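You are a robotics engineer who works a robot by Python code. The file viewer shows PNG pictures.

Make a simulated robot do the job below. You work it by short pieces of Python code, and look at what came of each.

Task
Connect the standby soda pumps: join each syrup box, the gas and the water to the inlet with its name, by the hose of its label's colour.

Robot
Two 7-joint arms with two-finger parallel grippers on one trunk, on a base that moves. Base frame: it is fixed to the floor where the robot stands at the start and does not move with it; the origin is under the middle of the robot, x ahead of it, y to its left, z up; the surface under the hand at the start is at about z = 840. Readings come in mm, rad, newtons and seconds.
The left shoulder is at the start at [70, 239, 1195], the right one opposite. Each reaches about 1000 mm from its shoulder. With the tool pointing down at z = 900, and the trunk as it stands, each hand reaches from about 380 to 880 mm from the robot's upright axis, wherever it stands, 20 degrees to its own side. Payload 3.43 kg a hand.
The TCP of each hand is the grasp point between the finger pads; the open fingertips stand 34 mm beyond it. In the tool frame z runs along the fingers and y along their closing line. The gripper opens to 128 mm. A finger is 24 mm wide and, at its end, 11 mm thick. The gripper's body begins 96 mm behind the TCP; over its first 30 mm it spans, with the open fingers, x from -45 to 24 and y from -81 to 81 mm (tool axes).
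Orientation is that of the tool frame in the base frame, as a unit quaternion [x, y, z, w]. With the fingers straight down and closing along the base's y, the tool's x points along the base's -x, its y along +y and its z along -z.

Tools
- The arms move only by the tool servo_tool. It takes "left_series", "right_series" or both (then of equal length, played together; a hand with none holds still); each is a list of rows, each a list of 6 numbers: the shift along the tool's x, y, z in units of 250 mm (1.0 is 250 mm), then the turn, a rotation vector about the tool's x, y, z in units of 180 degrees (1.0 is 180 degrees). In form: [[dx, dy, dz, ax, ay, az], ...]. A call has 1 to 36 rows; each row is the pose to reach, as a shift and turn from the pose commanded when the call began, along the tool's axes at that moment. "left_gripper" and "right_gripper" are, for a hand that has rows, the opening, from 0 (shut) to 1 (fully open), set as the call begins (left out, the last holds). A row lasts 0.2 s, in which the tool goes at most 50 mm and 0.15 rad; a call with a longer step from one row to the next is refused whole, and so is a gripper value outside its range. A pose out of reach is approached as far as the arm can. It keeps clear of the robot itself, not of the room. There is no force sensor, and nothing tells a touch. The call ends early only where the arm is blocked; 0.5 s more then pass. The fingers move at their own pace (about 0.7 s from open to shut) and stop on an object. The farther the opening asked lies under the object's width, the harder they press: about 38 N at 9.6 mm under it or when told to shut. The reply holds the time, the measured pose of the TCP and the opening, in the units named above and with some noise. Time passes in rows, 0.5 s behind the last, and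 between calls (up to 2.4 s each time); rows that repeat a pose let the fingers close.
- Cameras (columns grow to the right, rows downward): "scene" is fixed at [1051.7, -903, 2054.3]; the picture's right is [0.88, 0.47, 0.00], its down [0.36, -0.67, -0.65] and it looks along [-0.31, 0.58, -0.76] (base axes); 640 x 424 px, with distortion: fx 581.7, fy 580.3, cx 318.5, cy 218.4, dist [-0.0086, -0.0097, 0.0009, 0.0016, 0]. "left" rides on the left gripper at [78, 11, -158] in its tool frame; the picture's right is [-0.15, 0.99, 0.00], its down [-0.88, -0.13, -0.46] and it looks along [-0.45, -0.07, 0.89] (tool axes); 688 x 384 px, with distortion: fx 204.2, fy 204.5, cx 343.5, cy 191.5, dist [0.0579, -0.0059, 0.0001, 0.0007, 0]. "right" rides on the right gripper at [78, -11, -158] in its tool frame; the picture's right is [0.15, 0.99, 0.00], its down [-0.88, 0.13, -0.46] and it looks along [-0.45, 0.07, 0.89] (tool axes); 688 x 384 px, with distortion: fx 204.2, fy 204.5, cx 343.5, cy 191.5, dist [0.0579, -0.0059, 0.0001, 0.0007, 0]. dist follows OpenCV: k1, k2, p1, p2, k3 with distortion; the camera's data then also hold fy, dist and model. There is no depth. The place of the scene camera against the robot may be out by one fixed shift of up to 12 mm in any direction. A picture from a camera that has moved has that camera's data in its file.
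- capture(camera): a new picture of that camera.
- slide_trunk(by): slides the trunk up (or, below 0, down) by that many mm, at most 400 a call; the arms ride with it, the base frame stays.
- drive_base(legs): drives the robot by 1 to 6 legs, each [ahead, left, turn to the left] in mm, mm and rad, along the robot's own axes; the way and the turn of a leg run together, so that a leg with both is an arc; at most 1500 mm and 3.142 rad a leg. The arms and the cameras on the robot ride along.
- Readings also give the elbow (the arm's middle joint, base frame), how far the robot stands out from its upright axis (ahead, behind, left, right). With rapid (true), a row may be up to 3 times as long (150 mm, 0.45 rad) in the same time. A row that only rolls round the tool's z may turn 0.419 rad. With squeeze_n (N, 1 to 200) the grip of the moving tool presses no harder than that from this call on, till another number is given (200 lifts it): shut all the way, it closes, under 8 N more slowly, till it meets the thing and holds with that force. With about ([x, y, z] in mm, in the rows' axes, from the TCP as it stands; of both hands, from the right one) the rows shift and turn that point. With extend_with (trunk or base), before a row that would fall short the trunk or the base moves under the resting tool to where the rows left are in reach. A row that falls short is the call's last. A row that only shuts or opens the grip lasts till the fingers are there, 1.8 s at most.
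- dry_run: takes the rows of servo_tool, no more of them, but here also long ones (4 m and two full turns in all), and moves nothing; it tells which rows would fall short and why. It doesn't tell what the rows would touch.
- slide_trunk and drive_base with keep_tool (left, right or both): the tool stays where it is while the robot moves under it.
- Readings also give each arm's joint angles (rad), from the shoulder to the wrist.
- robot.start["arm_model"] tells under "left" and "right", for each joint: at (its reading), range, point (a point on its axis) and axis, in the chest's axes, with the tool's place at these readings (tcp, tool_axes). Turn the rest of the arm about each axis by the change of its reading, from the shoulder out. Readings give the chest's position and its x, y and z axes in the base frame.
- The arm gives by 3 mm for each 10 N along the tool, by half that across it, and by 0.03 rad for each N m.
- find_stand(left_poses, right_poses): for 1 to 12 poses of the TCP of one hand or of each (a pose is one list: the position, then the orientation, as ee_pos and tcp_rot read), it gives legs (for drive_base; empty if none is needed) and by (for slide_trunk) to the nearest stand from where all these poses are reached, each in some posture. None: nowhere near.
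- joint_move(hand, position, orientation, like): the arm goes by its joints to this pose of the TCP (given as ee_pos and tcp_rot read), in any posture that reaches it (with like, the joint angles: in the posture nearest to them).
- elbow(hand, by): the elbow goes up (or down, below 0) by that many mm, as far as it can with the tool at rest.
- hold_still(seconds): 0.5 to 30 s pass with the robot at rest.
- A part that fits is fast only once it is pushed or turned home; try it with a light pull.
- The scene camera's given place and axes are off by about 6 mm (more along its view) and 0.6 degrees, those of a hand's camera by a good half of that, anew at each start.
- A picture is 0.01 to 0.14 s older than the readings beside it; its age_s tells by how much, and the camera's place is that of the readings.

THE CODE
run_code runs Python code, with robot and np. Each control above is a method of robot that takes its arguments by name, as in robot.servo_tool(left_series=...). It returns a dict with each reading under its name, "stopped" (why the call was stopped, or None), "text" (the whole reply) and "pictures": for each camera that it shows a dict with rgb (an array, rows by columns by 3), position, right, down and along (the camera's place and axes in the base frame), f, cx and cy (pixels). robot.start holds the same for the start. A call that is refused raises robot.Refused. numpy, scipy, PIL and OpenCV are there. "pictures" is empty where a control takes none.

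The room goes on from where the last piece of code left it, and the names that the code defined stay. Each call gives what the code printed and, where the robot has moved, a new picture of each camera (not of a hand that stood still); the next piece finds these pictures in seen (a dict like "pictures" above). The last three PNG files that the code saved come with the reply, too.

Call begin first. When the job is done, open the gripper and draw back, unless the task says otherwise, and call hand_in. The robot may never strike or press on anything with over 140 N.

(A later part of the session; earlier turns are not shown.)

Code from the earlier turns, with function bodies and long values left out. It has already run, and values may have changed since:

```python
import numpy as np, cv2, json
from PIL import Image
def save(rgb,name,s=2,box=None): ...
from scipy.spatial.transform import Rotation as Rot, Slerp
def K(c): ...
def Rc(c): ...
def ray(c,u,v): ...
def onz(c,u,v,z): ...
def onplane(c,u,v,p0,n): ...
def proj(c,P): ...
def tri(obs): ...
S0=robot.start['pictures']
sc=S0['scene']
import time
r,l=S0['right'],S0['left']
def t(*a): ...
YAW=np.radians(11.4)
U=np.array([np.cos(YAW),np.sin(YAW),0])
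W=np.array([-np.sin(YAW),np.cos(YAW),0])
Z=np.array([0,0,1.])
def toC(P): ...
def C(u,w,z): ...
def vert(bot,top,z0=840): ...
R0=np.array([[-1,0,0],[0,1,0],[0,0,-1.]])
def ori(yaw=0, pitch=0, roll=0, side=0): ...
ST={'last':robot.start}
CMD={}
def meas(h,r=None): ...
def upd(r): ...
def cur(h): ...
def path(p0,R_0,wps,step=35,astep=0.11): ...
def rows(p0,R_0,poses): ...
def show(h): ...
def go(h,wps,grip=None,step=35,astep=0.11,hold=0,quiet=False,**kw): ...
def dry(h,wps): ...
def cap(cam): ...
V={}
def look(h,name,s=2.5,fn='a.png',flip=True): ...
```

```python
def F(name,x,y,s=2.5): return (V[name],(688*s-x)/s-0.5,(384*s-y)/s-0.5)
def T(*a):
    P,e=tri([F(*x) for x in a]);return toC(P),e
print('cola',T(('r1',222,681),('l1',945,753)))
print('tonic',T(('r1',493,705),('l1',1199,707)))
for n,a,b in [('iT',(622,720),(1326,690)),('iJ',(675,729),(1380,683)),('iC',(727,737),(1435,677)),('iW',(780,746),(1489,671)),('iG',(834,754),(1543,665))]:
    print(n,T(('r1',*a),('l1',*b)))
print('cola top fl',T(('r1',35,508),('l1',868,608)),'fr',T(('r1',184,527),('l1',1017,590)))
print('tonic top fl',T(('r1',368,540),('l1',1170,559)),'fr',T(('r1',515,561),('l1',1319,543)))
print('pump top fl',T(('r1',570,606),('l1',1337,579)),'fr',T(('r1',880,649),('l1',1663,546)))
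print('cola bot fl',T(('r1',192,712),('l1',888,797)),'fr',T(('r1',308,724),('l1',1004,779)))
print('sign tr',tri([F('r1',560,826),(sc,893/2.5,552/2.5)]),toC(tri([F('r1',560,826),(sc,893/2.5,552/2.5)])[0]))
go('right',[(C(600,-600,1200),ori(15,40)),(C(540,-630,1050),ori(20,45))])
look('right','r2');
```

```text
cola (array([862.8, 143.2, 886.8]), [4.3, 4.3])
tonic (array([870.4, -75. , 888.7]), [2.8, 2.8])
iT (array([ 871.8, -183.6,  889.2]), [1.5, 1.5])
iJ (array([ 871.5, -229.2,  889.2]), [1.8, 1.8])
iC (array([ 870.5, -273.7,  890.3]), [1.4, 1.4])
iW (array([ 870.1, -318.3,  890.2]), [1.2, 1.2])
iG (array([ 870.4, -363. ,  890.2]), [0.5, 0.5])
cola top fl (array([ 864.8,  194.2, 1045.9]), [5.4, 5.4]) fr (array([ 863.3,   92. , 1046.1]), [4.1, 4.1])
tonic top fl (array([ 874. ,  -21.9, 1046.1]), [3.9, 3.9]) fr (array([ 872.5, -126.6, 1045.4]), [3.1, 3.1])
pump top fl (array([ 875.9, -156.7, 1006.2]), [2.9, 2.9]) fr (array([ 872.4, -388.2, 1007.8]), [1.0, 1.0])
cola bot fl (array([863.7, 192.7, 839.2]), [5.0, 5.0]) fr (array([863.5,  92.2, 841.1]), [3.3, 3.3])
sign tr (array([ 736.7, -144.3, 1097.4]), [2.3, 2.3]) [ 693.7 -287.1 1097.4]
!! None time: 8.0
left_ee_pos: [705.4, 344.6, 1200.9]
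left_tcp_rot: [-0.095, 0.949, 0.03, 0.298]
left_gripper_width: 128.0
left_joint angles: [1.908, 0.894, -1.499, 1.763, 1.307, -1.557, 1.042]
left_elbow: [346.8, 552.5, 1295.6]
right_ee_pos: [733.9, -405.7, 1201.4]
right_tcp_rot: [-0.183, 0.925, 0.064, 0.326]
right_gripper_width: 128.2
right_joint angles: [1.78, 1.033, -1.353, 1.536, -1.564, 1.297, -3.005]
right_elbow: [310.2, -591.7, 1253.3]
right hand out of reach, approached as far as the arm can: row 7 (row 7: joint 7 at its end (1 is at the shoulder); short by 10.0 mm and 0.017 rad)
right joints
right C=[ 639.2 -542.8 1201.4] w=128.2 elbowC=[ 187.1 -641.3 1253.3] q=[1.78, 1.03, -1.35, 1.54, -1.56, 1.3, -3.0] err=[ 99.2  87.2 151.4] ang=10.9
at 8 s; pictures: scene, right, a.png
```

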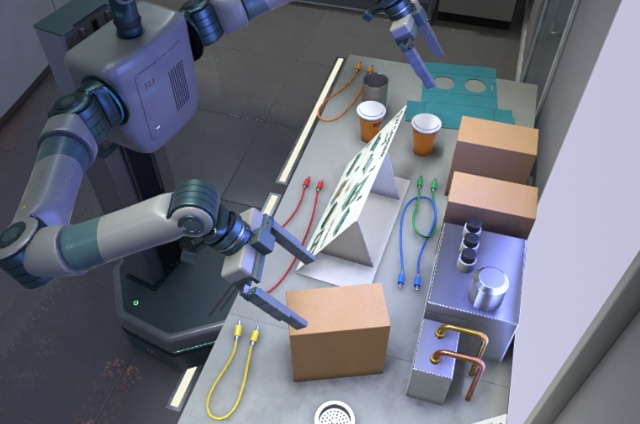

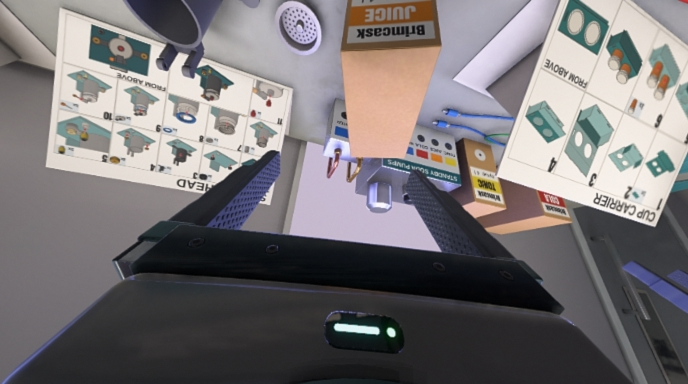

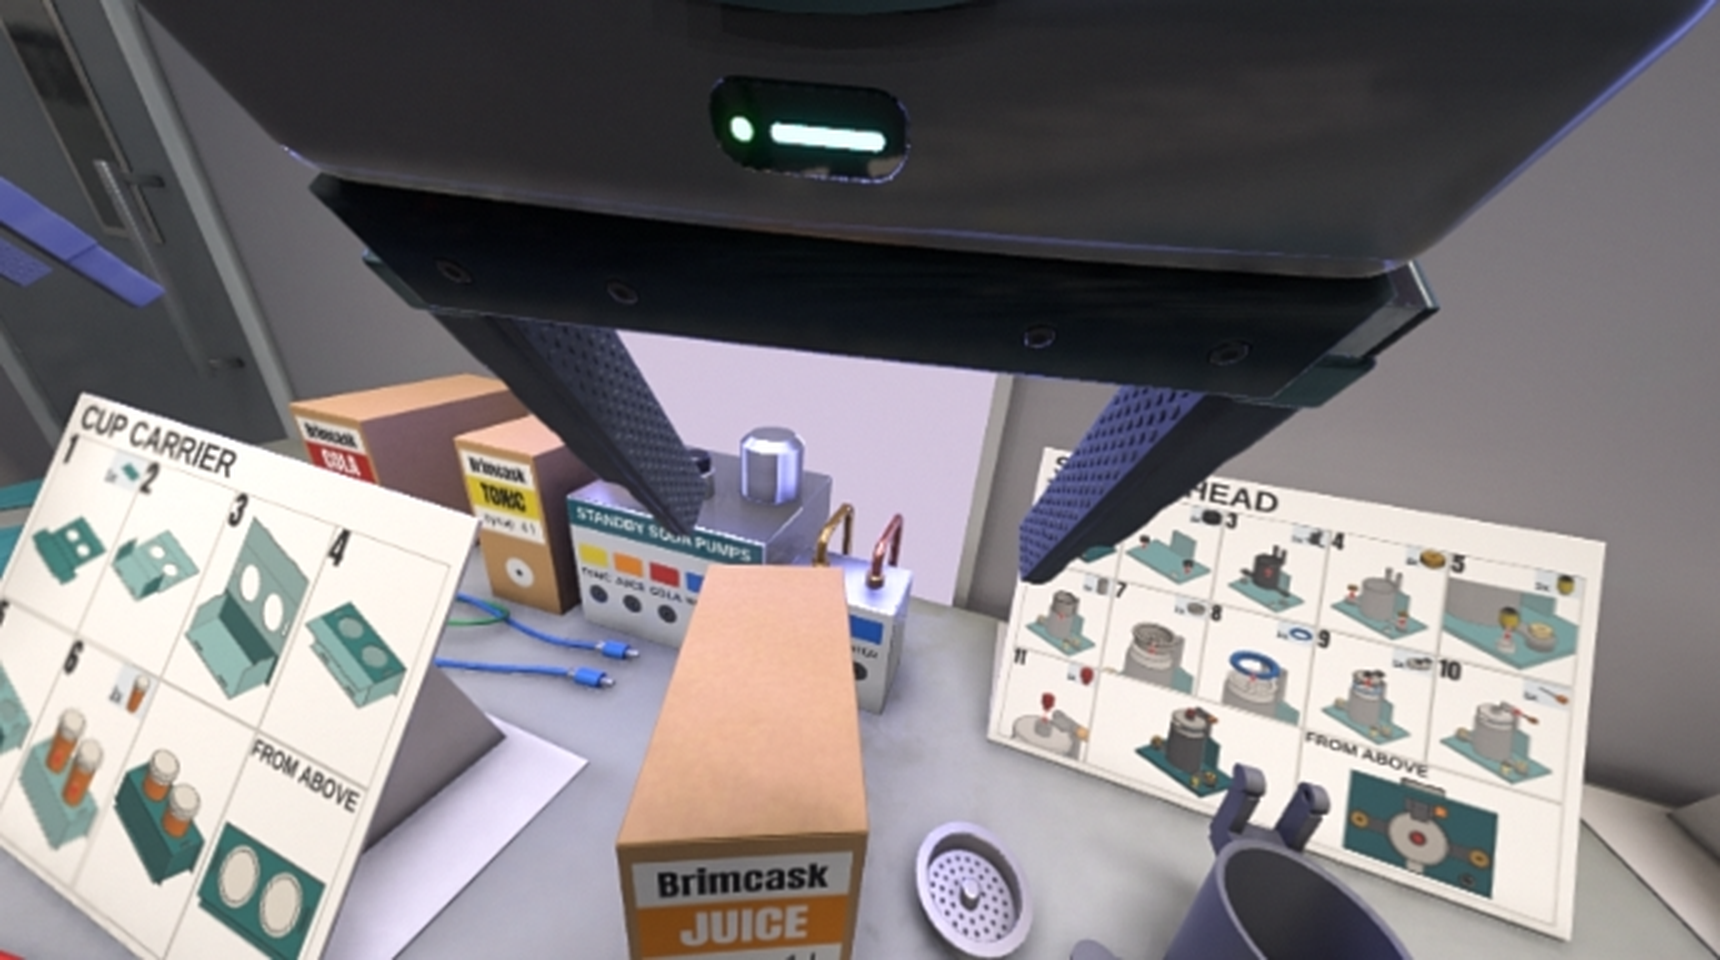

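```python
print(ST['last']['text'])
AM=robot.start['arm_model']
def chest(r=None):
    r=r or ST['last'];return np.array(r['chest position'],float),np.array(r['chest axes'],float).T
def fk(h,q,ch=None):
    m=AM[h];cp,cR=ch or chest()
    R=np.eye(3);t=np.zeros(3);pts=[];axs=[]
    for i in range(7):
        a=np.array(m['axis'][i]);a=a/np.linalg.norm(a);p=np.array(m['point'][i])
        pts.append(cp+cR@(R@p+t));axs.append(cR@R@a)
        Ri=Rot.from_rotvec(a*(q[i]-m['at'][i])).as_matrix()
        t=t+R@(p-Ri@p);R=R@Ri
    return cp+cR@(R@np.array(m['tcp'])+t),cR@R@np.array(m['tool_axes']).T,np.array(pts),np.array(axs)
for h in('left','right'):
    p,R,pts,_=fk(h,ST['last'][h+'_joint angles']);pm,Rm=meas(h)
    print(p-pm,np.degrees(Rot.from_matrix(R.T@Rm).as_rotvec()),pts[3],ST['last'][h+'_elbow'])
    print(np.linalg.norm(np.diff(pts,axis=0),axis=1),np.linalg.norm(p-pts[5]))
def ik(h,p,R,q0,ch=None,it=80,pull=0.0):
    q=np.array(q0,float);lo,hi=np.array(AM[h]['range']).T;lo=lo+.03;hi=hi-.03
    for _ in range(it):
        pp,RR,pts,axs=fk(h,q,ch)
        e=np.r_[(p-pp)/300,Rot.from_matrix(R@RR.T).as_rotvec()]
        if np.linalg.norm(e)<5e-4: break
        J=np.r_[np.cross(axs,pp-pts).T/300,axs.T]
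        free=np.ones(7)
        for k in range(3):
            Jf=J*free
            dq=Jf.T@np.linalg.solve(Jf@Jf.T+2e-3*np.eye(6),e)
            bad=((q<=lo+1e-6)&(dq<0))|((q>=hi-1e-6)&(dq>0))
            if not bad.any(): break
            free[bad]=0
        dq*=min(1,0.4/max(1e-9,np.abs(dq).max()))
        q=np.clip(q+dq,lo,hi)
    return q,np.linalg.norm(e)
save(seen['scene']['rgb'],'a.png',5,(170,180,400,400))
```

```text
time: 8.0
left_ee_pos: [705.4, 344.6, 1200.9]
left_tcp_rot: [-0.095, 0.949, 0.03, 0.298]
left_gripper_width: 128.0
left_joint angles: [1.908, 0.894, -1.499, 1.763, 1.307, -1.557, 1.042]
left_elbow: [346.8, 552.5, 1295.6]
right_ee_pos: [733.9, -405.7, 1201.4]
right_tcp_rot: [-0.183, 0.925, 0.064, 0.326]
right_gripper_width: 128.2
right_joint angles: [1.78, 1.033, -1.353, 1.536, -1.564, 1.297, -3.005]
right_elbow: [310.2, -591.7, 1253.3]
right hand out of reach, approached as far as the arm can: row 7 (row 7: joint 7 at its end (1 is at the shoulder); short by 10.0 mm and 0.017 rad)
right joints allow a turn about the tool's z of: [5.934, 0.0]
trunk travel left (down, up): [-675.0, 265.0]
robot x, y, heading: [-1.9, -1.4, 0.001]
stands out: [791.0, 299.0, 629.0, 667.0]
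chest position: [4.1, 0.9, 1196.5]
chest axes: [[1.0, 0.0, -0.0041], [0.0, 1.0, 0.0001], [0.0041, -0.0001, 1.0]]
[-6.4  0.6  5.1] [0.  0.3 0.1] [ 345.8  553.5 1296.4] [346.8, 552.5, 1295.6]
[ 76.2 128.5 301.6 112.5 228.9  55. ] 236.006738764416
[-5.   1.3  3.7] [0.1 0.1 0.1] [ 309.4 -590.6 1254.7] [310.2, -591.7, 1253.3]
[ 76.1 128.5 301.7 112.6 228.9  55. ] 236.00727319136516
at 8 s; pictures: a.png
```

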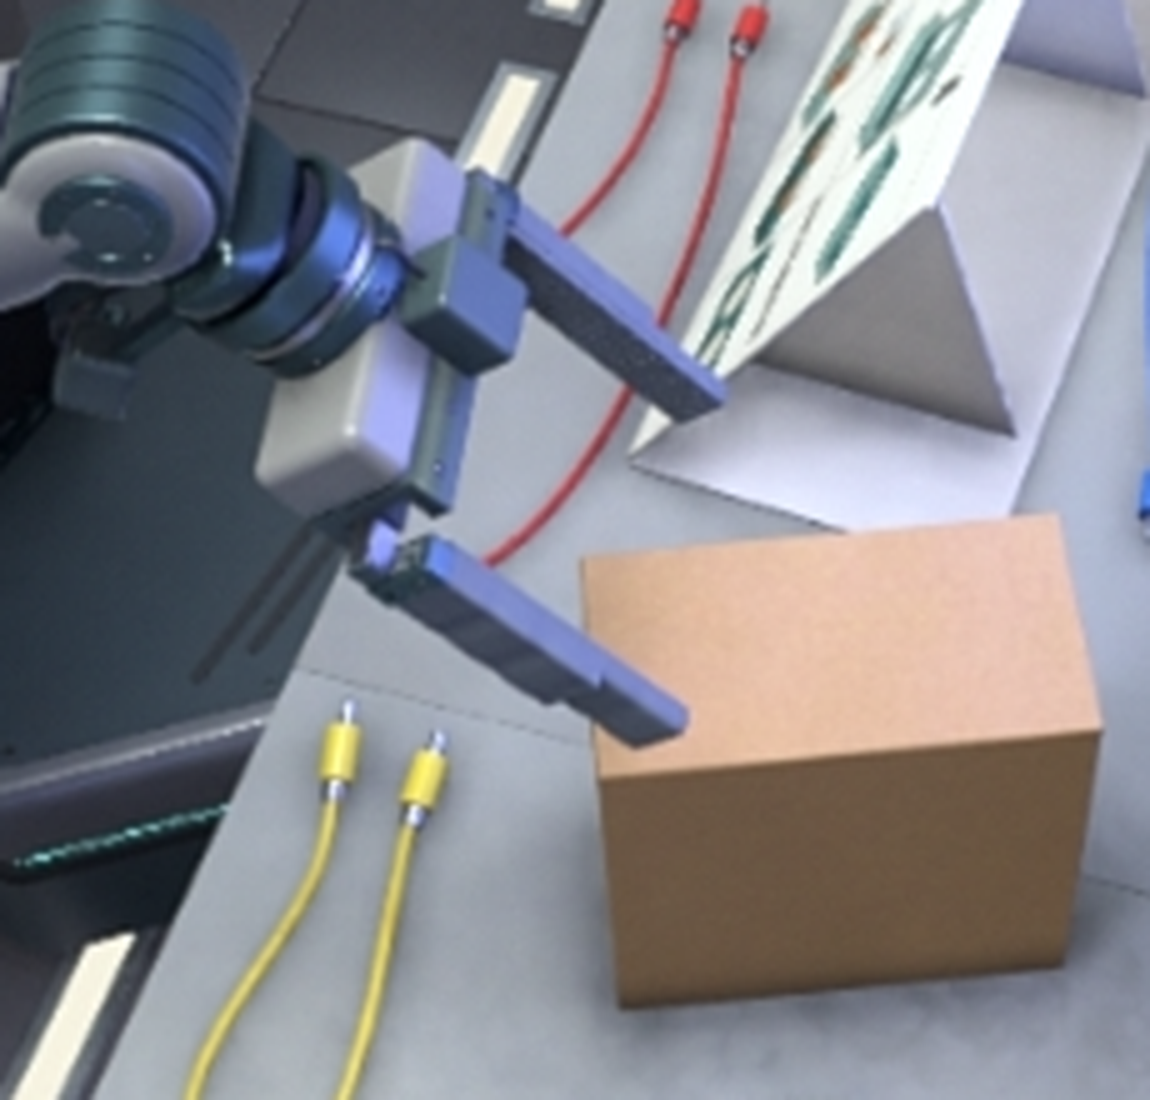

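```python
t0=time.time()
rs=[robot.capture(camera='right') for i in range(8)]
print(time.time()-t0, rs[0].keys())
print(rs[0]['text'])
np.set_printoptions(precision=4)
for r in rs:
    c=r['pictures']['right'];print(c['position'],c['along'],c['right'],r.get('right_ee_pos'),r.get('right_tcp_rot'),r.get('time'))
np.set_printoptions(precision=1)
ims=np.array([r['pictures']['right']['rgb'] for r in rs],float)
print(ims.std(0).mean())
rs=[robot.hold_still(seconds=0.5) for i in range(6)]
for r in rs: print(r['right_ee_pos'],r['right_tcp_rot'],r['left_ee_pos'],r['robot x, y, heading'],r['time'])
```

```text
3.9042749404907227 dict_keys(['stopped', 'text', 'taken', 'pictures'])
taken
[ 590.6 -476.9 1276.6] [ 0.8147  0.4087 -0.4114] [-0.4832  0.8706 -0.0918] None None None
[ 590.6 -476.9 1276.6] [ 0.8147  0.4087 -0.4114] [-0.4832  0.8706 -0.0918] None None None
[ 590.6 -476.9 1276.6] [ 0.8147  0.4087 -0.4114] [-0.4832  0.8706 -0.0918] None None None
[ 590.6 -476.9 1276.6] [ 0.8147  0.4087 -0.4114] [-0.4832  0.8706 -0.0918] None None None
[ 590.6 -476.9 1276.6] [ 0.8147  0.4087 -0.4114] [-0.4832  0.8706 -0.0918] None None None
[ 590.6 -476.9 1276.6] [ 0.8147  0.4087 -0.4114] [-0.4832  0.8706 -0.0918] None None None
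[ 590.6 -476.9 1276.6] [ 0.8147  0.4087 -0.4114] [-0.4832  0.8706 -0.0918] None None None
[ 590.6 -476.9 1276.6] [ 0.8147  0.4087 -0.4114] [-0.4832  0.8706 -0.0918] None None None
4.710078813461234
[734.0, -405.9, 1201.6] [-0.183, 0.925, 0.064, 0.326] [705.3, 344.3, 1201.2] [-1.9, -1.4, 0.001] 8.5
[733.9, -405.8, 1201.5] [-0.183, 0.925, 0.064, 0.326] [705.3, 344.2, 1201.3] [-1.9, -1.4, 0.001] 9.0
[733.9, -405.9, 1201.4] [-0.183, 0.925, 0.064, 0.326] [705.3, 344.2, 1201.2] [-1.9, -1.4, 0.001] 9.5
[733.9, -406.0, 1201.3] [-0.183, 0.925, 0.064, 0.326] [705.3, 344.2, 1201.2] [-1.9, -1.4, 0.001] 10.1
[733.9, -405.9, 1201.4] [-0.183, 0.925, 0.064, 0.326] [705.3, 344.2, 1201.2] [-1.9, -1.4, 0.001] 10.6
[733.9, -405.9, 1201.4] [-0.183, 0.925, 0.064, 0.326] [705.3, 344.2, 1201.2] [-1.9, -1.4, 0.001] 11.1
at 11 s; pictures: scene
```

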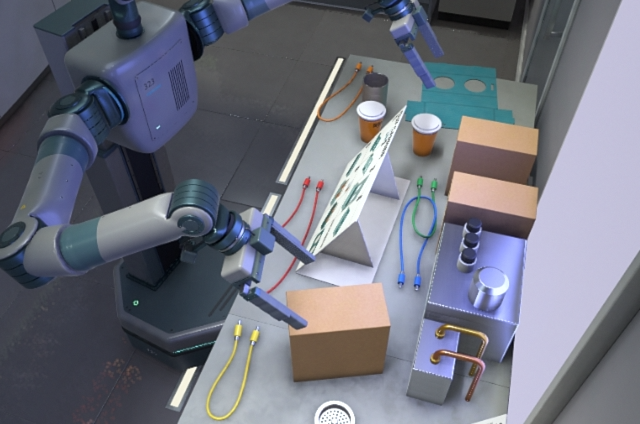

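```python
def capavg(h,n=3):
    cs=[cap(h) for i in range(n)]
    c=dict(cs[-1]);c['rgb']=np.mean([x['rgb'].astype(np.float32) for x in cs],0)
    if h!='scene':
        c['hand']=h;c['tcp']=meas(h);c['q']=ST['last'][h+'_joint angles'];c['width']=ST['last'][h+'_gripper_width']
    return c
def look(h,name,s=2.5,fn='a.png',flip=True,n=3):
    c=capavg(h,n);V[name]=c
    if fn:
        im=Image.fromarray(c['rgb'].astype(np.uint8)).resize((int(688*s),int(384*s)),Image.LANCZOS)
        if flip: im=im.rotate(180)
        im.save(fn)
    return c
for n,h in(('r1','right'),('r2','right'),('l1','left')): V[n]['hand']=h
print('base front',[toC(tri([(S0['right'],a[0]/2.5,a[1]/2.5),(S0['left'],b[0]/2.5,b[1]/2.5)])[0]) for a,b in(((908,140),(640,149)),((1022,150),(772,140)))])
wps=[(C(450,450,1250),ori(20,10)),(C(270,560,1100),ori(-10,5))]
dry('left',wps)
```

```text
base front [array([ 250.8, -160.1,  260.7]), array([291.3,  64.7, 203.4])]
left hand would fall short: row 1, 2 (row 1: joint 1, 6 at its end (1 is at the shoulder); short by 38.0 mm and 0.052 rad; another posture of the arm reaches the last pose; with extend_with the robot looks for a place from which the rows are in reach)
at 11 s; pictures: scene
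```

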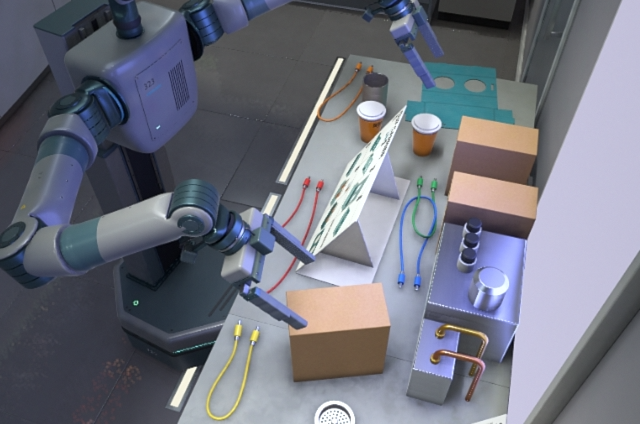

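```python
def trunk(by,**kw):
    r=upd(robot.slide_trunk(by=by,**kw));CMD.clear();print(r['stopped'],r['chest position']);return r
trunk(130)
wps=[(C(520,500,1250),ori(15,20)),(C(300,620,1100),ori(0,5))]
r=dry('left',wps)
if 'every row' in r['text']:
    go('left',wps);look('left','l2')
```

```text
None [6.1, -0.6, 1323.1]
every row is in reach
left C=[ 299.   620.4 1102.6] w=128.0 elbowC=[ -57.9  610.1 1279.7] q=[1.76, 2.27, -1.57, 2.14, 1.54, -1.66, 0.07] err=[-1.   0.4  2.6] ang=0.2
at 18 s; pictures: scene, right, left, a.png
```

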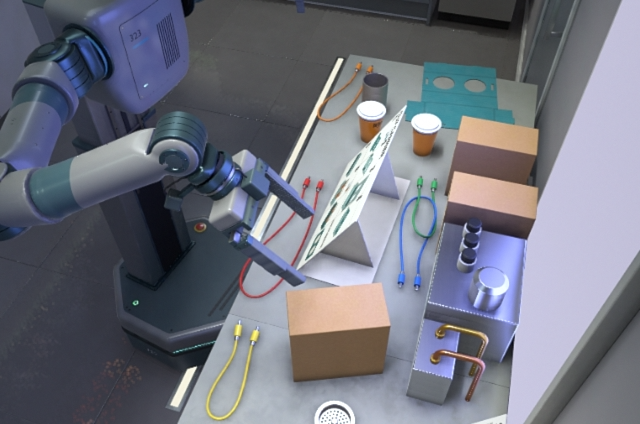

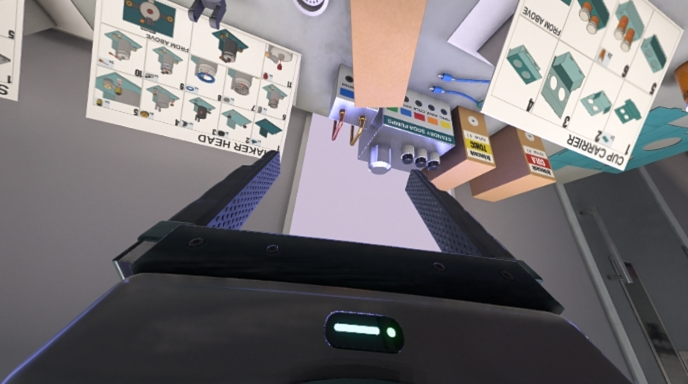

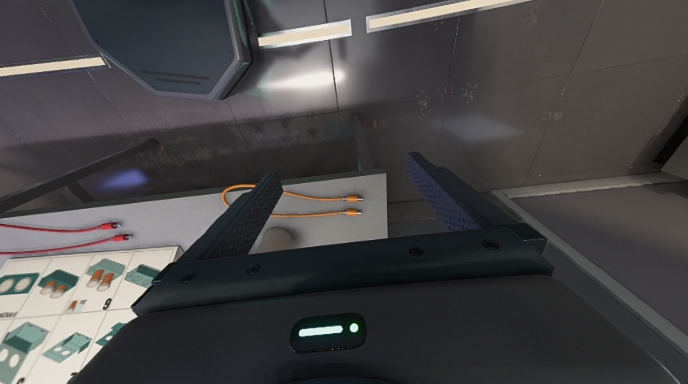

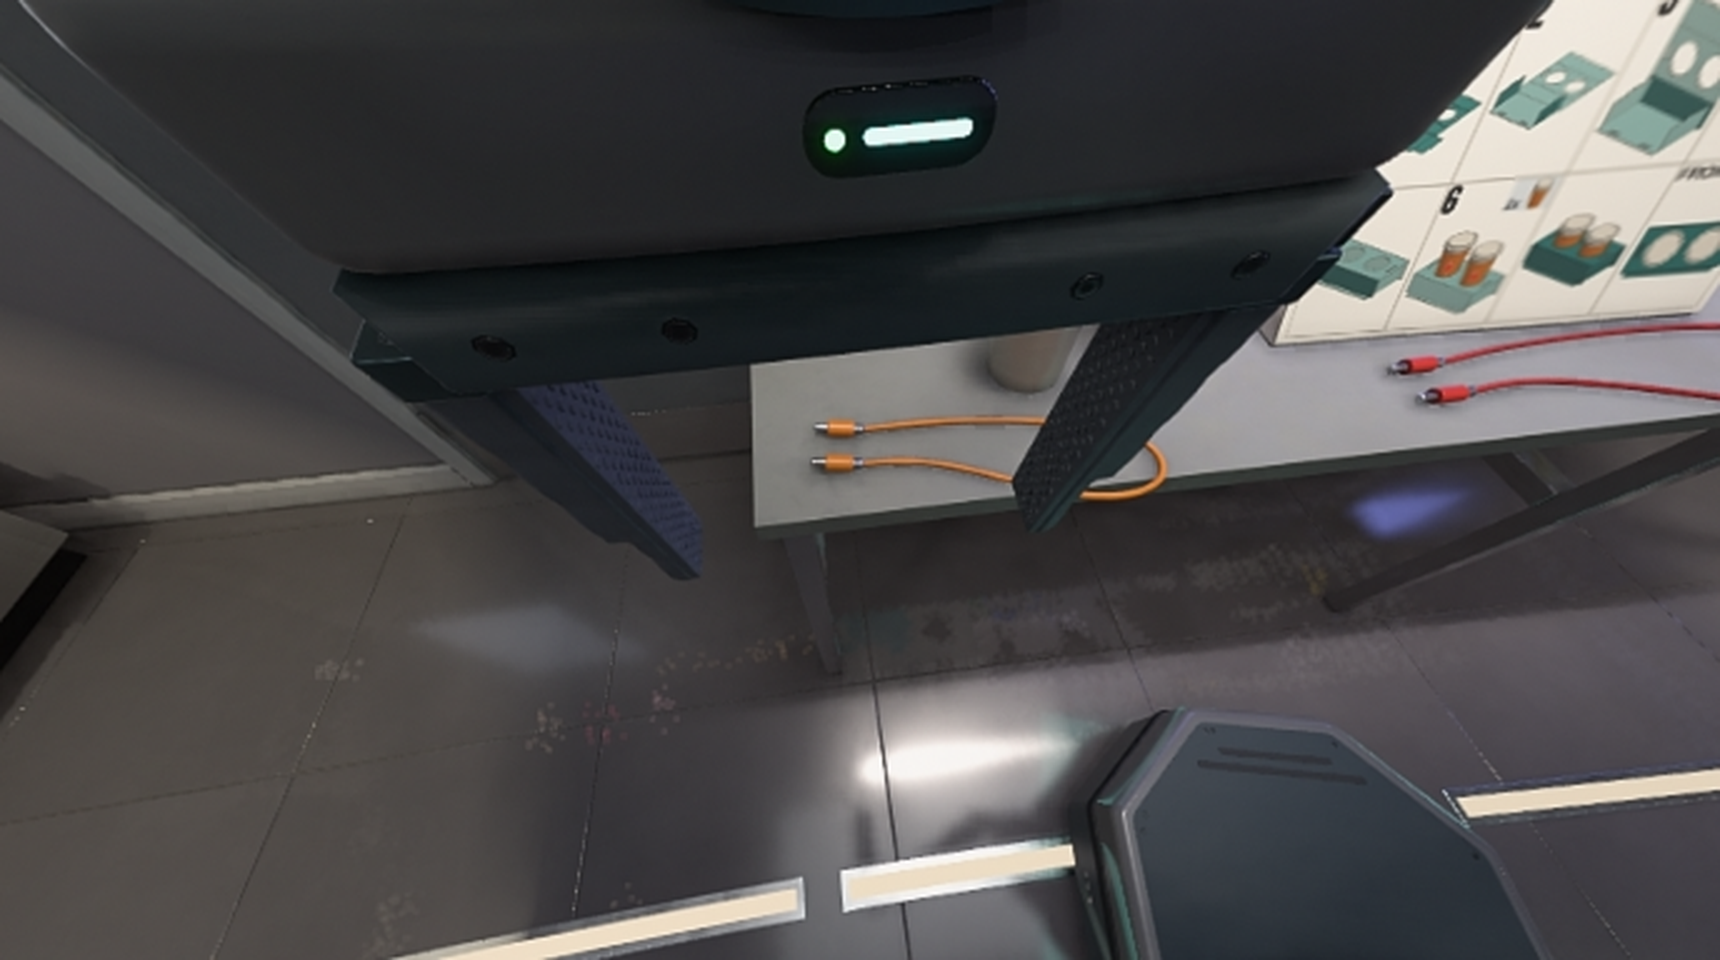

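```python
print('leg',toC(onz(*F('l2',1335,607),0)),toC(onz(*F('l2',835,670),0)))
RCm=np.array([U,W,Z]).T
def obox(c,size,yaw=0,tilt=0):
    return ('box',C(*c),RCm@Rot.from_euler('z',yaw,degrees=True).as_matrix()@Rot.from_euler('y',tilt,degrees=True).as_matrix(),np.array(size)/2)
def abox(u0,u1,w0,w1,z0,z1): return obox(((u0+u1)/2,(w0+w1)/2,(z0+z1)/2),(u1-u0,w1-w0,z1-z0))
def cyl(u,w,r,z0,z1): return ('cyl',C(u,w,(z0+z1)/2),r,(z1-z0)/2)
ENV={}
ENV['table']=abox(429,1095,-2500,700,810,840)
ENV['wall']=abox(1100,1300,-2500,1500,0,2500)
ENV['cola']=abox(863,1065,92,194,840,1046)
ENV['tonic']=abox(870,1072,-127,-23,840,1046)
ENV['pump']=abox(870,1070,-388,-157,840,1007)
ENV['heads']=abox(915,1045,-375,-170,1007,1085)
ENV['man']=abox(872,957,-525,-397,840,966)
ENV['pipes']=abox(900,1050,-505,-415,966,1030)
ENV['juice']=obox((707,-478,943),(201,102,206),22.4)
ENV['sign']=obox((632,-72,971),(6,426,296),-3.6,30.5)
ENV['signbase']=obox((644,-73,841),(200,426,5),-3.6)
ENV['supR']=obox((672,-235,890),(100,5,100),-3.6)
ENV['supL']=obox((692,82,890),(100,5,100),-3.6)
ENV['cup1']=cyl(599,279,48,840,957)
ENV['cup2']=cyl(774,265,48,840,957)
ENV['can']=cyl(580,409,46,840,965)
ENV['strainer']=cyl(700,-625,45,840,870)
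ENV['shaker']=cyl(650,-790,75,840,1040)
ENV['sign2']=abox(850,1080,-1100,-625,840,1110)
def sdf(o,P):
    if o[0]=='box':
        q=np.abs((P-o[1])@o[2])-o[3]
    else:
        d=P-o[1];q=np.stack([np.linalg.norm(d[:,:2],axis=1)-o[2],np.abs(d[:,2])-o[3]],1)
    return np.linalg.norm(np.maximum(q,0),axis=1)+np.minimum(q.max(1),0)
def boxpts(x0,x1,y0,y1,z0,z1,d=12):
    g=[np.linspace(a,b,max(2,int(np.ceil(abs(b-a)/d))+1)) for a,b in((x0,x1),(y0,y1),(z0,z1))]
    I=np.stack(np.meshgrid(*[np.arange(len(a)) for a in g],indexing='ij'),-1).reshape(-1,3)
    m=np.any((I==0)|(I==np.array([len(a)-1 for a in g])),1);I=I[m]
    return np.stack([g[k][I[:,k]] for k in range(3)],1)
def cylpts(r,z0,z1):
    a=np.linspace(0,2*np.pi,20,endpoint=False)
    return np.array([[r*np.cos(t),r*np.sin(t),z] for z in np.linspace(z0,z1,5) for t in a])
from functools import lru_cache
@lru_cache(None)
def handparts(h,w):
    s=1 if h=='left' else -1
    d={}
    d['finger']=np.r_[boxpts(-12,12,w/2,w/2+11,0,34),boxpts(-12,12,-w/2-11,-w/2,0,34),boxpts(-12,12,w/2,w/2+17,-96,0),boxpts(-12,12,-w/2-17,-w/2,-96,0)]
    d['body']=np.r_[boxpts(-24,24,-68,68,-155,-96),boxpts(-45,-20,-24,24,-140,-96),boxpts(-24,24,-w/2-17,w/2+17,-112,-96)]
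    d['flange']=cylpts(42,-215,-155)
    d['cam']=np.r_[boxpts(58,102,s*11-24,s*11+24,-192,-146),boxpts(24,70,-20,20,-192,-160)]
    return d
def clear(h,p,R,w=128,q=None,ch=None,skip=(),full=False):
    res=[]
    parts={k:(v@R.T+p,0) for k,v in handparts(h,int(round(w))).items()}
    parts['wrist']=((p-236*R[:,2])[None],58)
    if q is not None:
        pts=fk(h,q,ch)[2]
        parts['forearm']=(np.linspace(pts[3],pts[5],14),50)
        parts['upper']=(np.linspace(pts[1],pts[3],14),65)
    for k,(P,r) in parts.items():
        for n,o in ENV.items():
            if n in skip or (k,n) in skip: continue
            res.append((round(float(sdf(o,P).min()-r),1),k,n))
    res.sort()
    return res[:4] if full else res[0]
EDG=[(i,j) for i in range(8) for j in range(i) if bin(i^j).count('1')==1]
def overlay(c,fn,s=2.5,hands=(),env=True,pts=(),box=None,flip=False):
    im=cv2.resize(np.clip(c['rgb'],0,255).astype(np.uint8),None,fx=s,fy=s,interpolation=cv2.INTER_CUBIC)
    def px(P):
        P=np.atleast_2d(P);pc=(P-c['position'])@Rc(c);ok=(pc[:,2]>20)&(np.hypot(pc[:,0],pc[:,1])<2.2*pc[:,2])
        return ((proj(c,P[ok])+.5)*s-.5).round().astype(np.int32)
    if env:
        for n,o in ENV.items():
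            if n in('wall',): continue
            if o[0]=='box':
                cs=np.array([[(i>>k&1)*2-1 for k in range(3)] for i in range(8)])*o[3]@o[2].T+o[1]
                for i,j in EDG:
                    q=px(np.linspace(cs[i],cs[j],30))
                    if len(q)>1: cv2.polylines(im,[q],False,(0,255,0),1)
            else:
                for sg in(-1,1):
                    a=np.linspace(0,2*np.pi,30);q=px(o[1]+np.c_[o[2]*np.cos(a),o[2]*np.sin(a),0*a+sg*o[3]])
                    if len(q)>1: cv2.polylines(im,[q],False,(0,255,0),1)
    for h in hands:
        p,R=meas(h)
        for k,v in handparts(h,int(ST['last'][h+'_gripper_width'])).items():
            for q in px(v@R.T+p): cv2.circle(im,tuple(map(int,q)),1,(255,255,0),-1)
    for P in pts:
        for q in px(P): cv2.drawMarker(im,tuple(map(int,q)),(255,0,255),cv2.MARKER_CROSS,12,1)
    if box: im=im[int(box[1]*s):int(box[3]*s),int(box[0]*s):int(box[2]*s)]
    if flip: im=im[::-1,::-1]
    Image.fromarray(im).save(fn)
overlay(cap('scene'),'a.png',3,hands=['right'],box=(140,40,560,424))
overlay(V['r2'],'b.png',flip=True)
```

```text
leg [ 462.4 -535.9    0. ] [478.1 669.2   0. ]
at 18 s; pictures: a.png, b.png
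```

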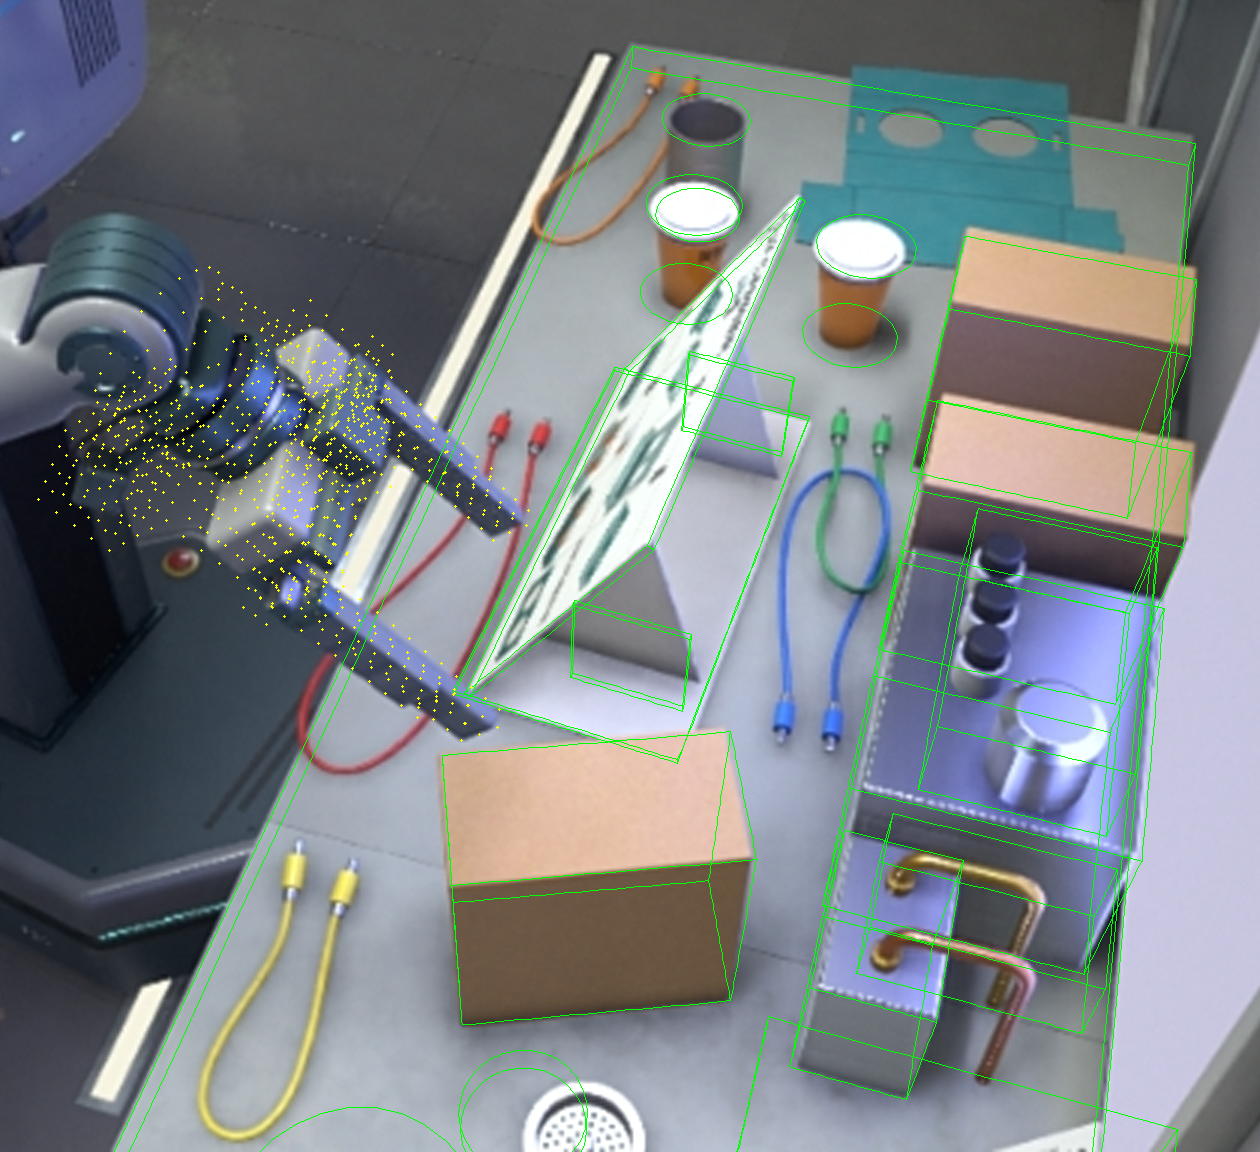

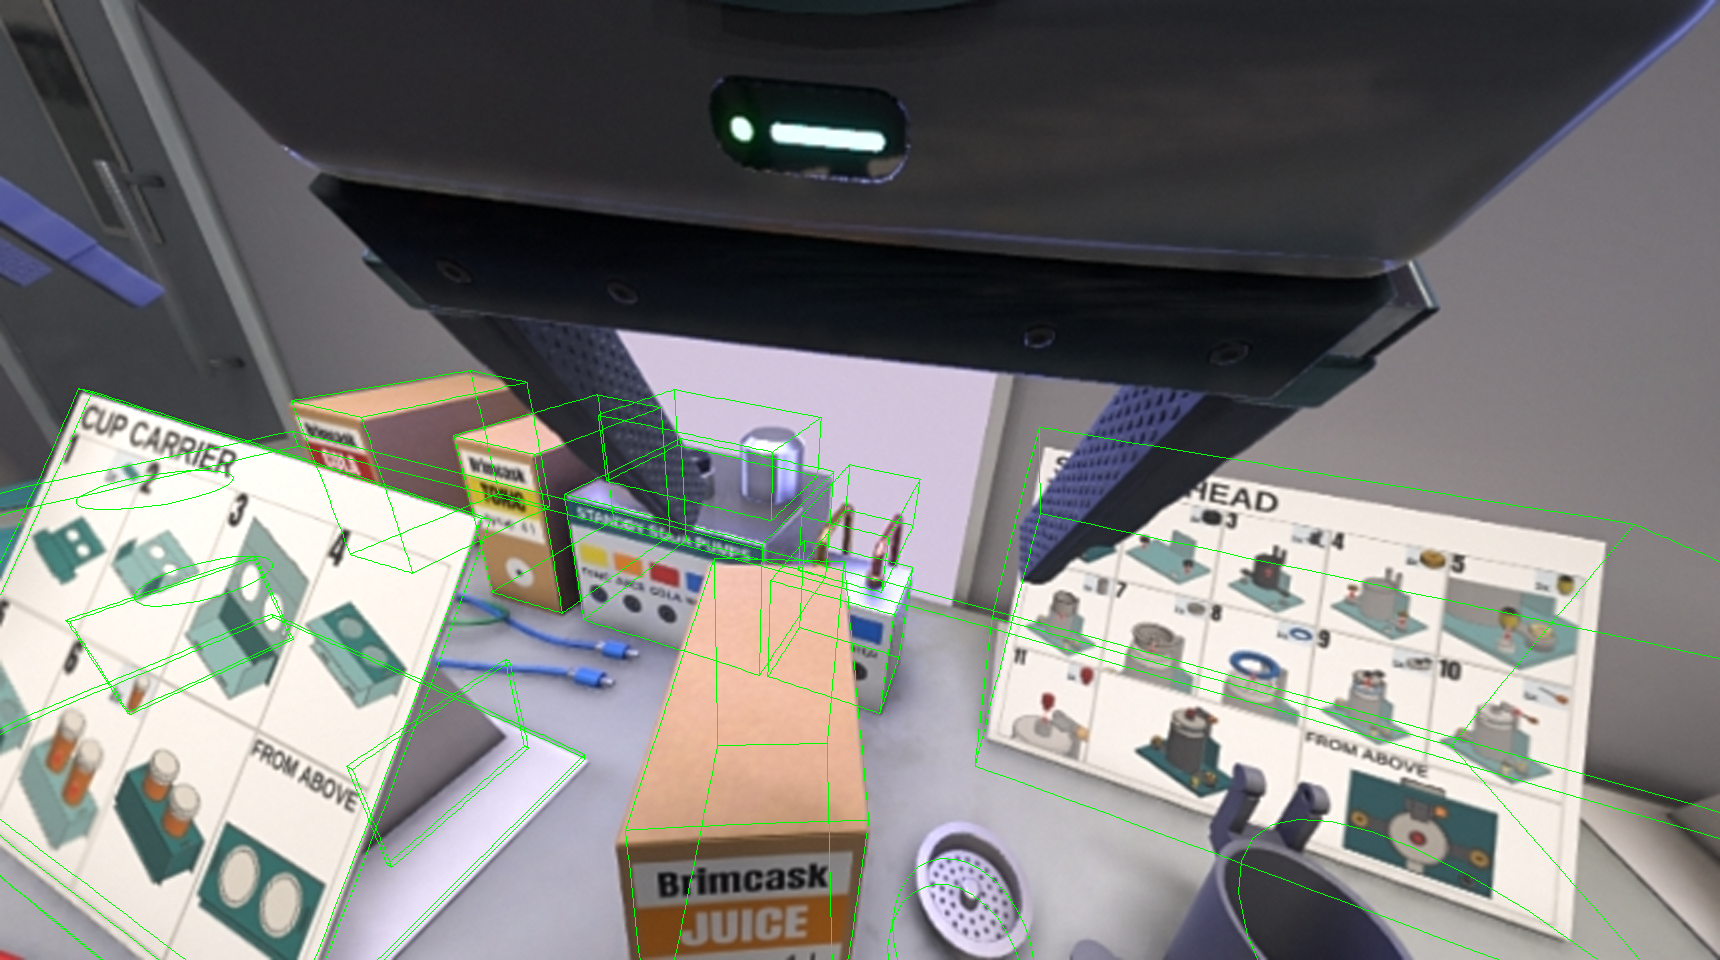

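```python
print(toC(onz(sc,932/2.5,666/2.5,843)),toC(onz(sc,998/2.5,497/2.5,843)),toC(onz(*F('r2',505,737),843)),toC(onz(*F('r2',975,885),855)))
ENV['supR']=obox((672,-205,930),(100,6,180),-3.6)
ENV['supL']=obox((690,55,930),(100,6,180),-3.6)
ENV['strainer']=cyl(745,-615,45,840,870)
def fkoff(h):
    q=ST['last'][h+'_joint angles'];return meas(h)[0]-fk(h,q)[0]
def check(h,wps,w=None,skip=(),q0=None,start=None,ch=None,verbose=True,step=20):
    if isinstance(wps,tuple): wps=[wps]
    p0,R_0=start or cur(h);q=np.array(q0 if q0 is not None else ST['last'][h+'_joint angles'])
    w=ST['last'][h+'_gripper_width'] if w is None else w
    off=fkoff(h);worst=(1e9,);emax=0;out=[]
    lo,hi=np.array(AM[h]['range']).T
    for wp in wps:
        wl=(1e9,);e1=0
        for p,R in path(p0,R_0,[wp],step,0.1):
            q,e=ik(h,p-off,R,q,ch);e1=max(e1,e)
            wl=min(wl,clear(h,p,R,w,q,ch,skip))
        p0,R_0=wp;worst=min(worst,wl);emax=max(emax,e1)
        if verbose: print('  ',toC(p0),wl,'ikerr %.3f'%e1,np.round(q,2).tolist())
    return worst,emax,q
SC=C(625,-72,965)
def calpose(yaw,pitch,roll,d=170,side=0):
    R=ori(yaw,pitch,roll,side);return (SC-R@np.array([55,0,d]),R)
calL=[calpose(-35,40,0),calpose(-10,40,0,150),calpose(0,15,0,220),calpose(15,35,50),calpose(-10,30,100,200),calpose(-20,35,160,200),calpose(-20,35,80),calpose(-20,55,0,180),calpose(-20,35,-60)]
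preL=[(C(420,450,1250),ori(0,20)),(C(480,150,1230),ori(-20,35))]
check('left',preL+calL)
```

```text
[ 729.1 -207.5  843. ] [745.7  45.1 843. ] [ 721.8 -215.4  843. ] [ 742.  -632.6  855. ]
   [ 420.  450. 1250.] (241.3, 'finger', 'can') ikerr 0.000 [1.82, 1.84, -1.22, 2.39, 1.73, -1.77, 0.75]
   [ 480.  150. 1230.] (226.8, 'finger', 'sign') ikerr 0.172 [1.29, 0.87, -0.7, 2.48, 1.46, -1.98, 1.24]
   [ 570.   -33.5 1130.6] (67.6, 'finger', 'sign') ikerr 0.158 [0.99, 0.51, -0.9, 2.34, 0.75, -1.8, 0.92]
   [ 571.5  -62.6 1115.3] (69.3, 'finger', 'sign') ikerr 0.000 [1.22, 0.38, -1.27, 2.25, 0.66, -1.98, 1.54]
   [ 621.2  -72.  1191.7] (80.8, 'finger', 'sign') ikerr 0.000 [1.45, 0.31, -1.14, 1.77, 1.25, -1.98, 1.51]
   [ 569.7 -130.4 1124.5] (76.0, 'finger', 'supR') ikerr 0.000 [1.52, 0.13, -1.53, 1.91, 1.02, -1.98, 1.25]
   [ 509.  -106.5 1133.4] (82.1, 'finger', 'sign') ikerr 0.000 [1.67, 0.26, -1.63, 2.2, 1.14, -1.69, 0.21]
   [ 471.   -36.  1099.2] (119.8, 'finger', 'sign') ikerr 0.031 [1.71, 0.39, -1.83, 2.48, 0.94, -1.59, -0.8]
   [ 522.2  -92.2 1109.7] (96.7, 'finger', 'sign') ikerr 0.016 [1.41, 0.36, -1.47, 2.29, 0.87, -1.79, 0.26]
   [ 516.1  -32.4 1113.3] (97.5, 'finger', 'sign') ikerr 0.079 [1.05, 0.43, -1.31, 2.48, 0.26, -1.98, 1.37]
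   [ 570.8   -1.6 1120. ] (78.0, 'finger', 'sign') ikerr 0.062 [1.03, 0.5, -0.95, 2.33, 0.76, -1.97, 2.22]
at 18 s; pictures: none, as the robot has not moved
```

```python
trunk(110)
def ik(h,p,R,q0,ch=None,it=60,ns=6):
    q=np.array(q0,float);lo,hi=np.array(AM[h]['range']).T;lo=lo+.02;hi=hi-.02
    for n in range(it):
        pp,RR,pts,axs=fk(h,q,ch)
        e=np.r_[(p-pp)/300,Rot.from_matrix(R@RR.T).as_rotvec()]
        if np.linalg.norm(e)<5e-4 and n>=ns: break
        J=np.r_[np.cross(axs,pp-pts).T/300,axs.T]
        free=np.ones(7)
        for k in range(3):
            Jf=J*free
            dq=Jf.T@np.linalg.solve(Jf@Jf.T+1e-3*np.eye(6),e)
            bad=((q<=lo+1e-6)&(dq<0))|((q>=hi-1e-6)&(dq>0))
            if not bad.any(): break
            free[bad]=0
        if n<ns-2:
            g=np.maximum(0,lo+.3-q)-np.maximum(0,q-hi+.3)
            nv=np.linalg.svd(J)[2][-1];dq=dq+nv*np.clip(nv@g*.3,-.02,.02)
        dq*=min(1,0.4/max(1e-9,np.abs(dq).max()))
        q=np.clip(q+dq,lo,hi)
    return q,np.linalg.norm(e)
calL=[calpose(-40,35,0,190),calpose(-10,30,0,150),calpose(0,10,0,220),calpose(15,30,50),calpose(-10,25,100,200),calpose(-20,25,150,220),calpose(-20,30,80),calpose(-20,50,20,180),calpose(-20,30,-40)]
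preL=[(C(480,450,1280),ori(-10,20)),(C(560,150,1230),ori(-30,30))]
check('left',preL+calL)
dry('left',preL+calL[:4]);
```

```text
None [2.8, 1.5, 1431.9]
   [ 480.  450. 1280.] (283.1, 'finger', 'can') ikerr 0.000 [1.84, 1.82, -1.55, 2.3, 1.54, -1.52, 0.51]
   [ 560.  150. 1230.] (157.7, 'finger', 'sign') ikerr 0.000 [1.68, 1.12, -1.69, 2.43, 1.13, -1.24, 1.06]
   [ 576.   -30.9 1152.2] (70.0, 'finger', 'sign') ikerr 0.000 [1.48, 0.67, -1.73, 2.24, 0.8, -1.19, 1.23]
   [ 598.   -67.2 1122.4] (60.7, 'finger', 'sign') ikerr 0.000 [1.41, 0.42, -1.68, 2.04, 0.84, -1.53, 1.69]
   [ 641.   -72.  1191.2] (62.8, 'finger', 'sign') ikerr 0.000 [1.52, 0.37, -1.52, 1.68, 1.35, -1.6, 1.5]
   [ 583.4 -126.8 1129.9] (68.4, 'finger', 'sign') ikerr 0.000 [1.53, 0.14, -1.79, 1.82, 1.04, -1.66, 1.31]
   [ 523.8 -109.2 1142.2] (69.3, 'finger', 'sign') ikerr 0.000 [1.71, 0.22, -1.94, 2.1, 1.09, -1.37, 0.26]
   [ 487.7  -51.3 1144.3] (108.8, 'finger', 'sign') ikerr 0.000 [1.87, 0.28, -2.15, 2.33, 0.99, -1.18, -0.56]
   [ 534.4  -96.7 1117. ] (85.5, 'finger', 'sign') ikerr 0.000 [1.57, 0.32, -1.91, 2.16, 0.85, -1.39, 0.44]
   [ 520.2  -53.9 1120.3] (87.6, 'finger', 'sign') ikerr 0.000 [1.23, 0.45, -1.78, 2.39, 0.24, -1.75, 1.39]
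   [ 591.5  -22.2 1133.3] (73.5, 'finger', 'sign') ikerr 0.000 [1.12, 0.56, -1.3, 2.16, 0.75, -1.66, 1.98]
every row is in reach
at 20 s; pictures: scene, right, left
```

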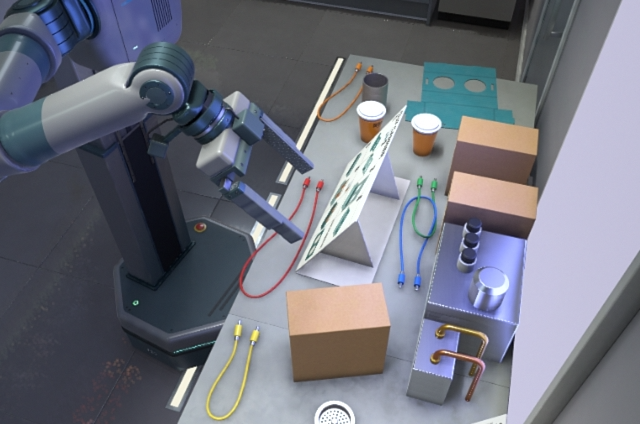

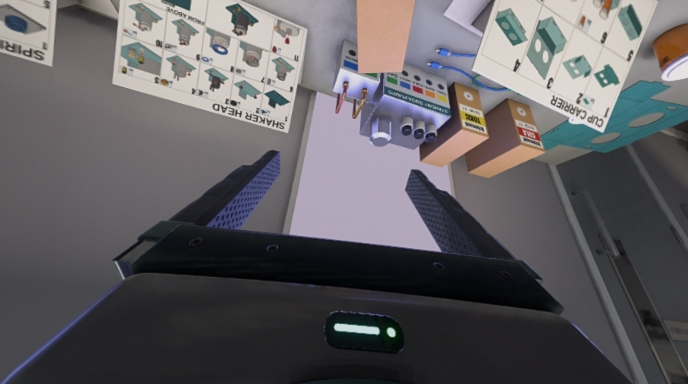

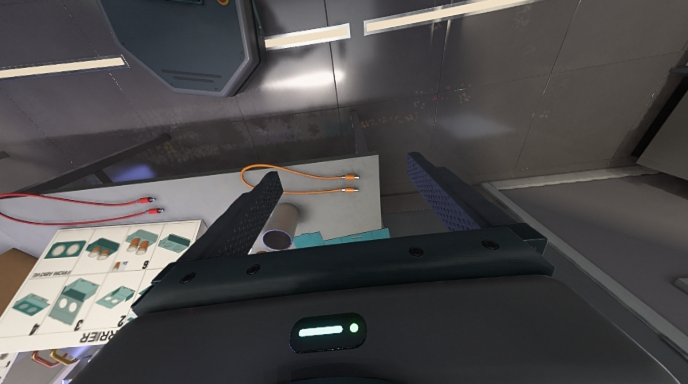

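```python
def still(s=0.5): return upd(robot.hold_still(seconds=s))
ok=go('left',preL)
for i,wp in enumerate(calL):
    if not ok: break
    ok=go('left',wp,hold=2);look('left',f'cl{i}',fn=None)
def sheet(names,fn,cols=3,s=0.85):
    ims=[cv2.resize(np.clip(V[n]['rgb'],0,255).astype(np.uint8),None,fx=s,fy=s,interpolation=cv2.INTER_AREA if s<1 else cv2.INTER_CUBIC)[::-1,::-1] for n in names]
    while len(ims)%cols: ims.append(0*ims[0])
    Image.fromarray(np.vstack([np.hstack(ims[i:i+cols]) for i in range(0,len(ims),cols)])).save(fn)
sheet([k for k in V if k.startswith('cl')],'a.png')
```

```text
left C=[ 557.7  147.5 1230.5] w=128.0 elbowC=[ 401.1  540.8 1453.7] q=[1.7, 1.12, -1.71, 2.44, 1.13, -1.24, 1.08] err=[-2.3 -2.5  0.5] ang=0.2
left C=[ 572.5  -31.2 1150.1] w=128.0 elbowC=[ 509.8  389.5 1396.6] q=[1.48, 0.67, -1.74, 2.26, 0.78, -1.2, 1.24] err=[-3.5 -0.3 -2.1] ang=0.4
left C=[ 593.8  -67.  1122.3] w=128.0 elbowC=[ 534.5  287.1 1365.1] q=[1.39, 0.42, -1.68, 2.06, 0.82, -1.55, 1.7] err=[-4.3  0.3 -0.1] ang=0.2
left C=[ 635.5  -73.7 1191.5] w=128.0 elbowC=[ 541.8  264.4 1413.3] q=[1.52, 0.38, -1.51, 1.71, 1.35, -1.61, 1.52] err=[-5.5 -1.7  0.3] ang=0.5
left C=[ 578.3 -127.8 1129.2] w=128.0 elbowC=[ 543.7  162.1 1412.8] q=[1.53, 0.14, -1.8, 1.85, 1.04, -1.67, 1.34] err=[-5.  -1.1 -0.7] ang=0.6
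left C=[ 518.4 -109.6 1141.2] w=128.0 elbowC=[ 543.8  200.9 1477.3] q=[1.69, 0.22, -1.95, 2.12, 1.06, -1.39, 0.28] err=[-5.5 -0.5 -1. ] ang=0.4
left C=[ 483.6  -50.2 1143.9] w=128.0 elbowC=[ 531.9  228.9 1543.5] q=[1.87, 0.28, -2.17, 2.35, 0.96, -1.18, -0.54] err=[-4.   1.1 -0.4] ang=0.7
left C=[ 529.5  -96.9 1116.3] w=128.0 elbowC=[ 544.9  239.5 1424. ] q=[1.58, 0.32, -1.91, 2.18, 0.85, -1.42, 0.46] err=[-4.9 -0.2 -0.7] ang=0.4
left C=[ 515.9  -55.8 1122.2] w=128.0 elbowC=[ 511.8  300.5 1283.6] q=[1.21, 0.45, -1.77, 2.4, 0.22, -1.77, 1.38] err=[-4.4 -1.9  1.9] ang=0.4
left C=[ 587.   -22.5 1132.4] w=128.0 elbowC=[ 484.   348.8 1259.5] q=[1.06, 0.55, -1.24, 2.18, 0.72, -1.7, 1.94] err=[-4.5 -0.3 -0.9] ang=0.4
at 46 s; pictures: scene, left, a.png
```

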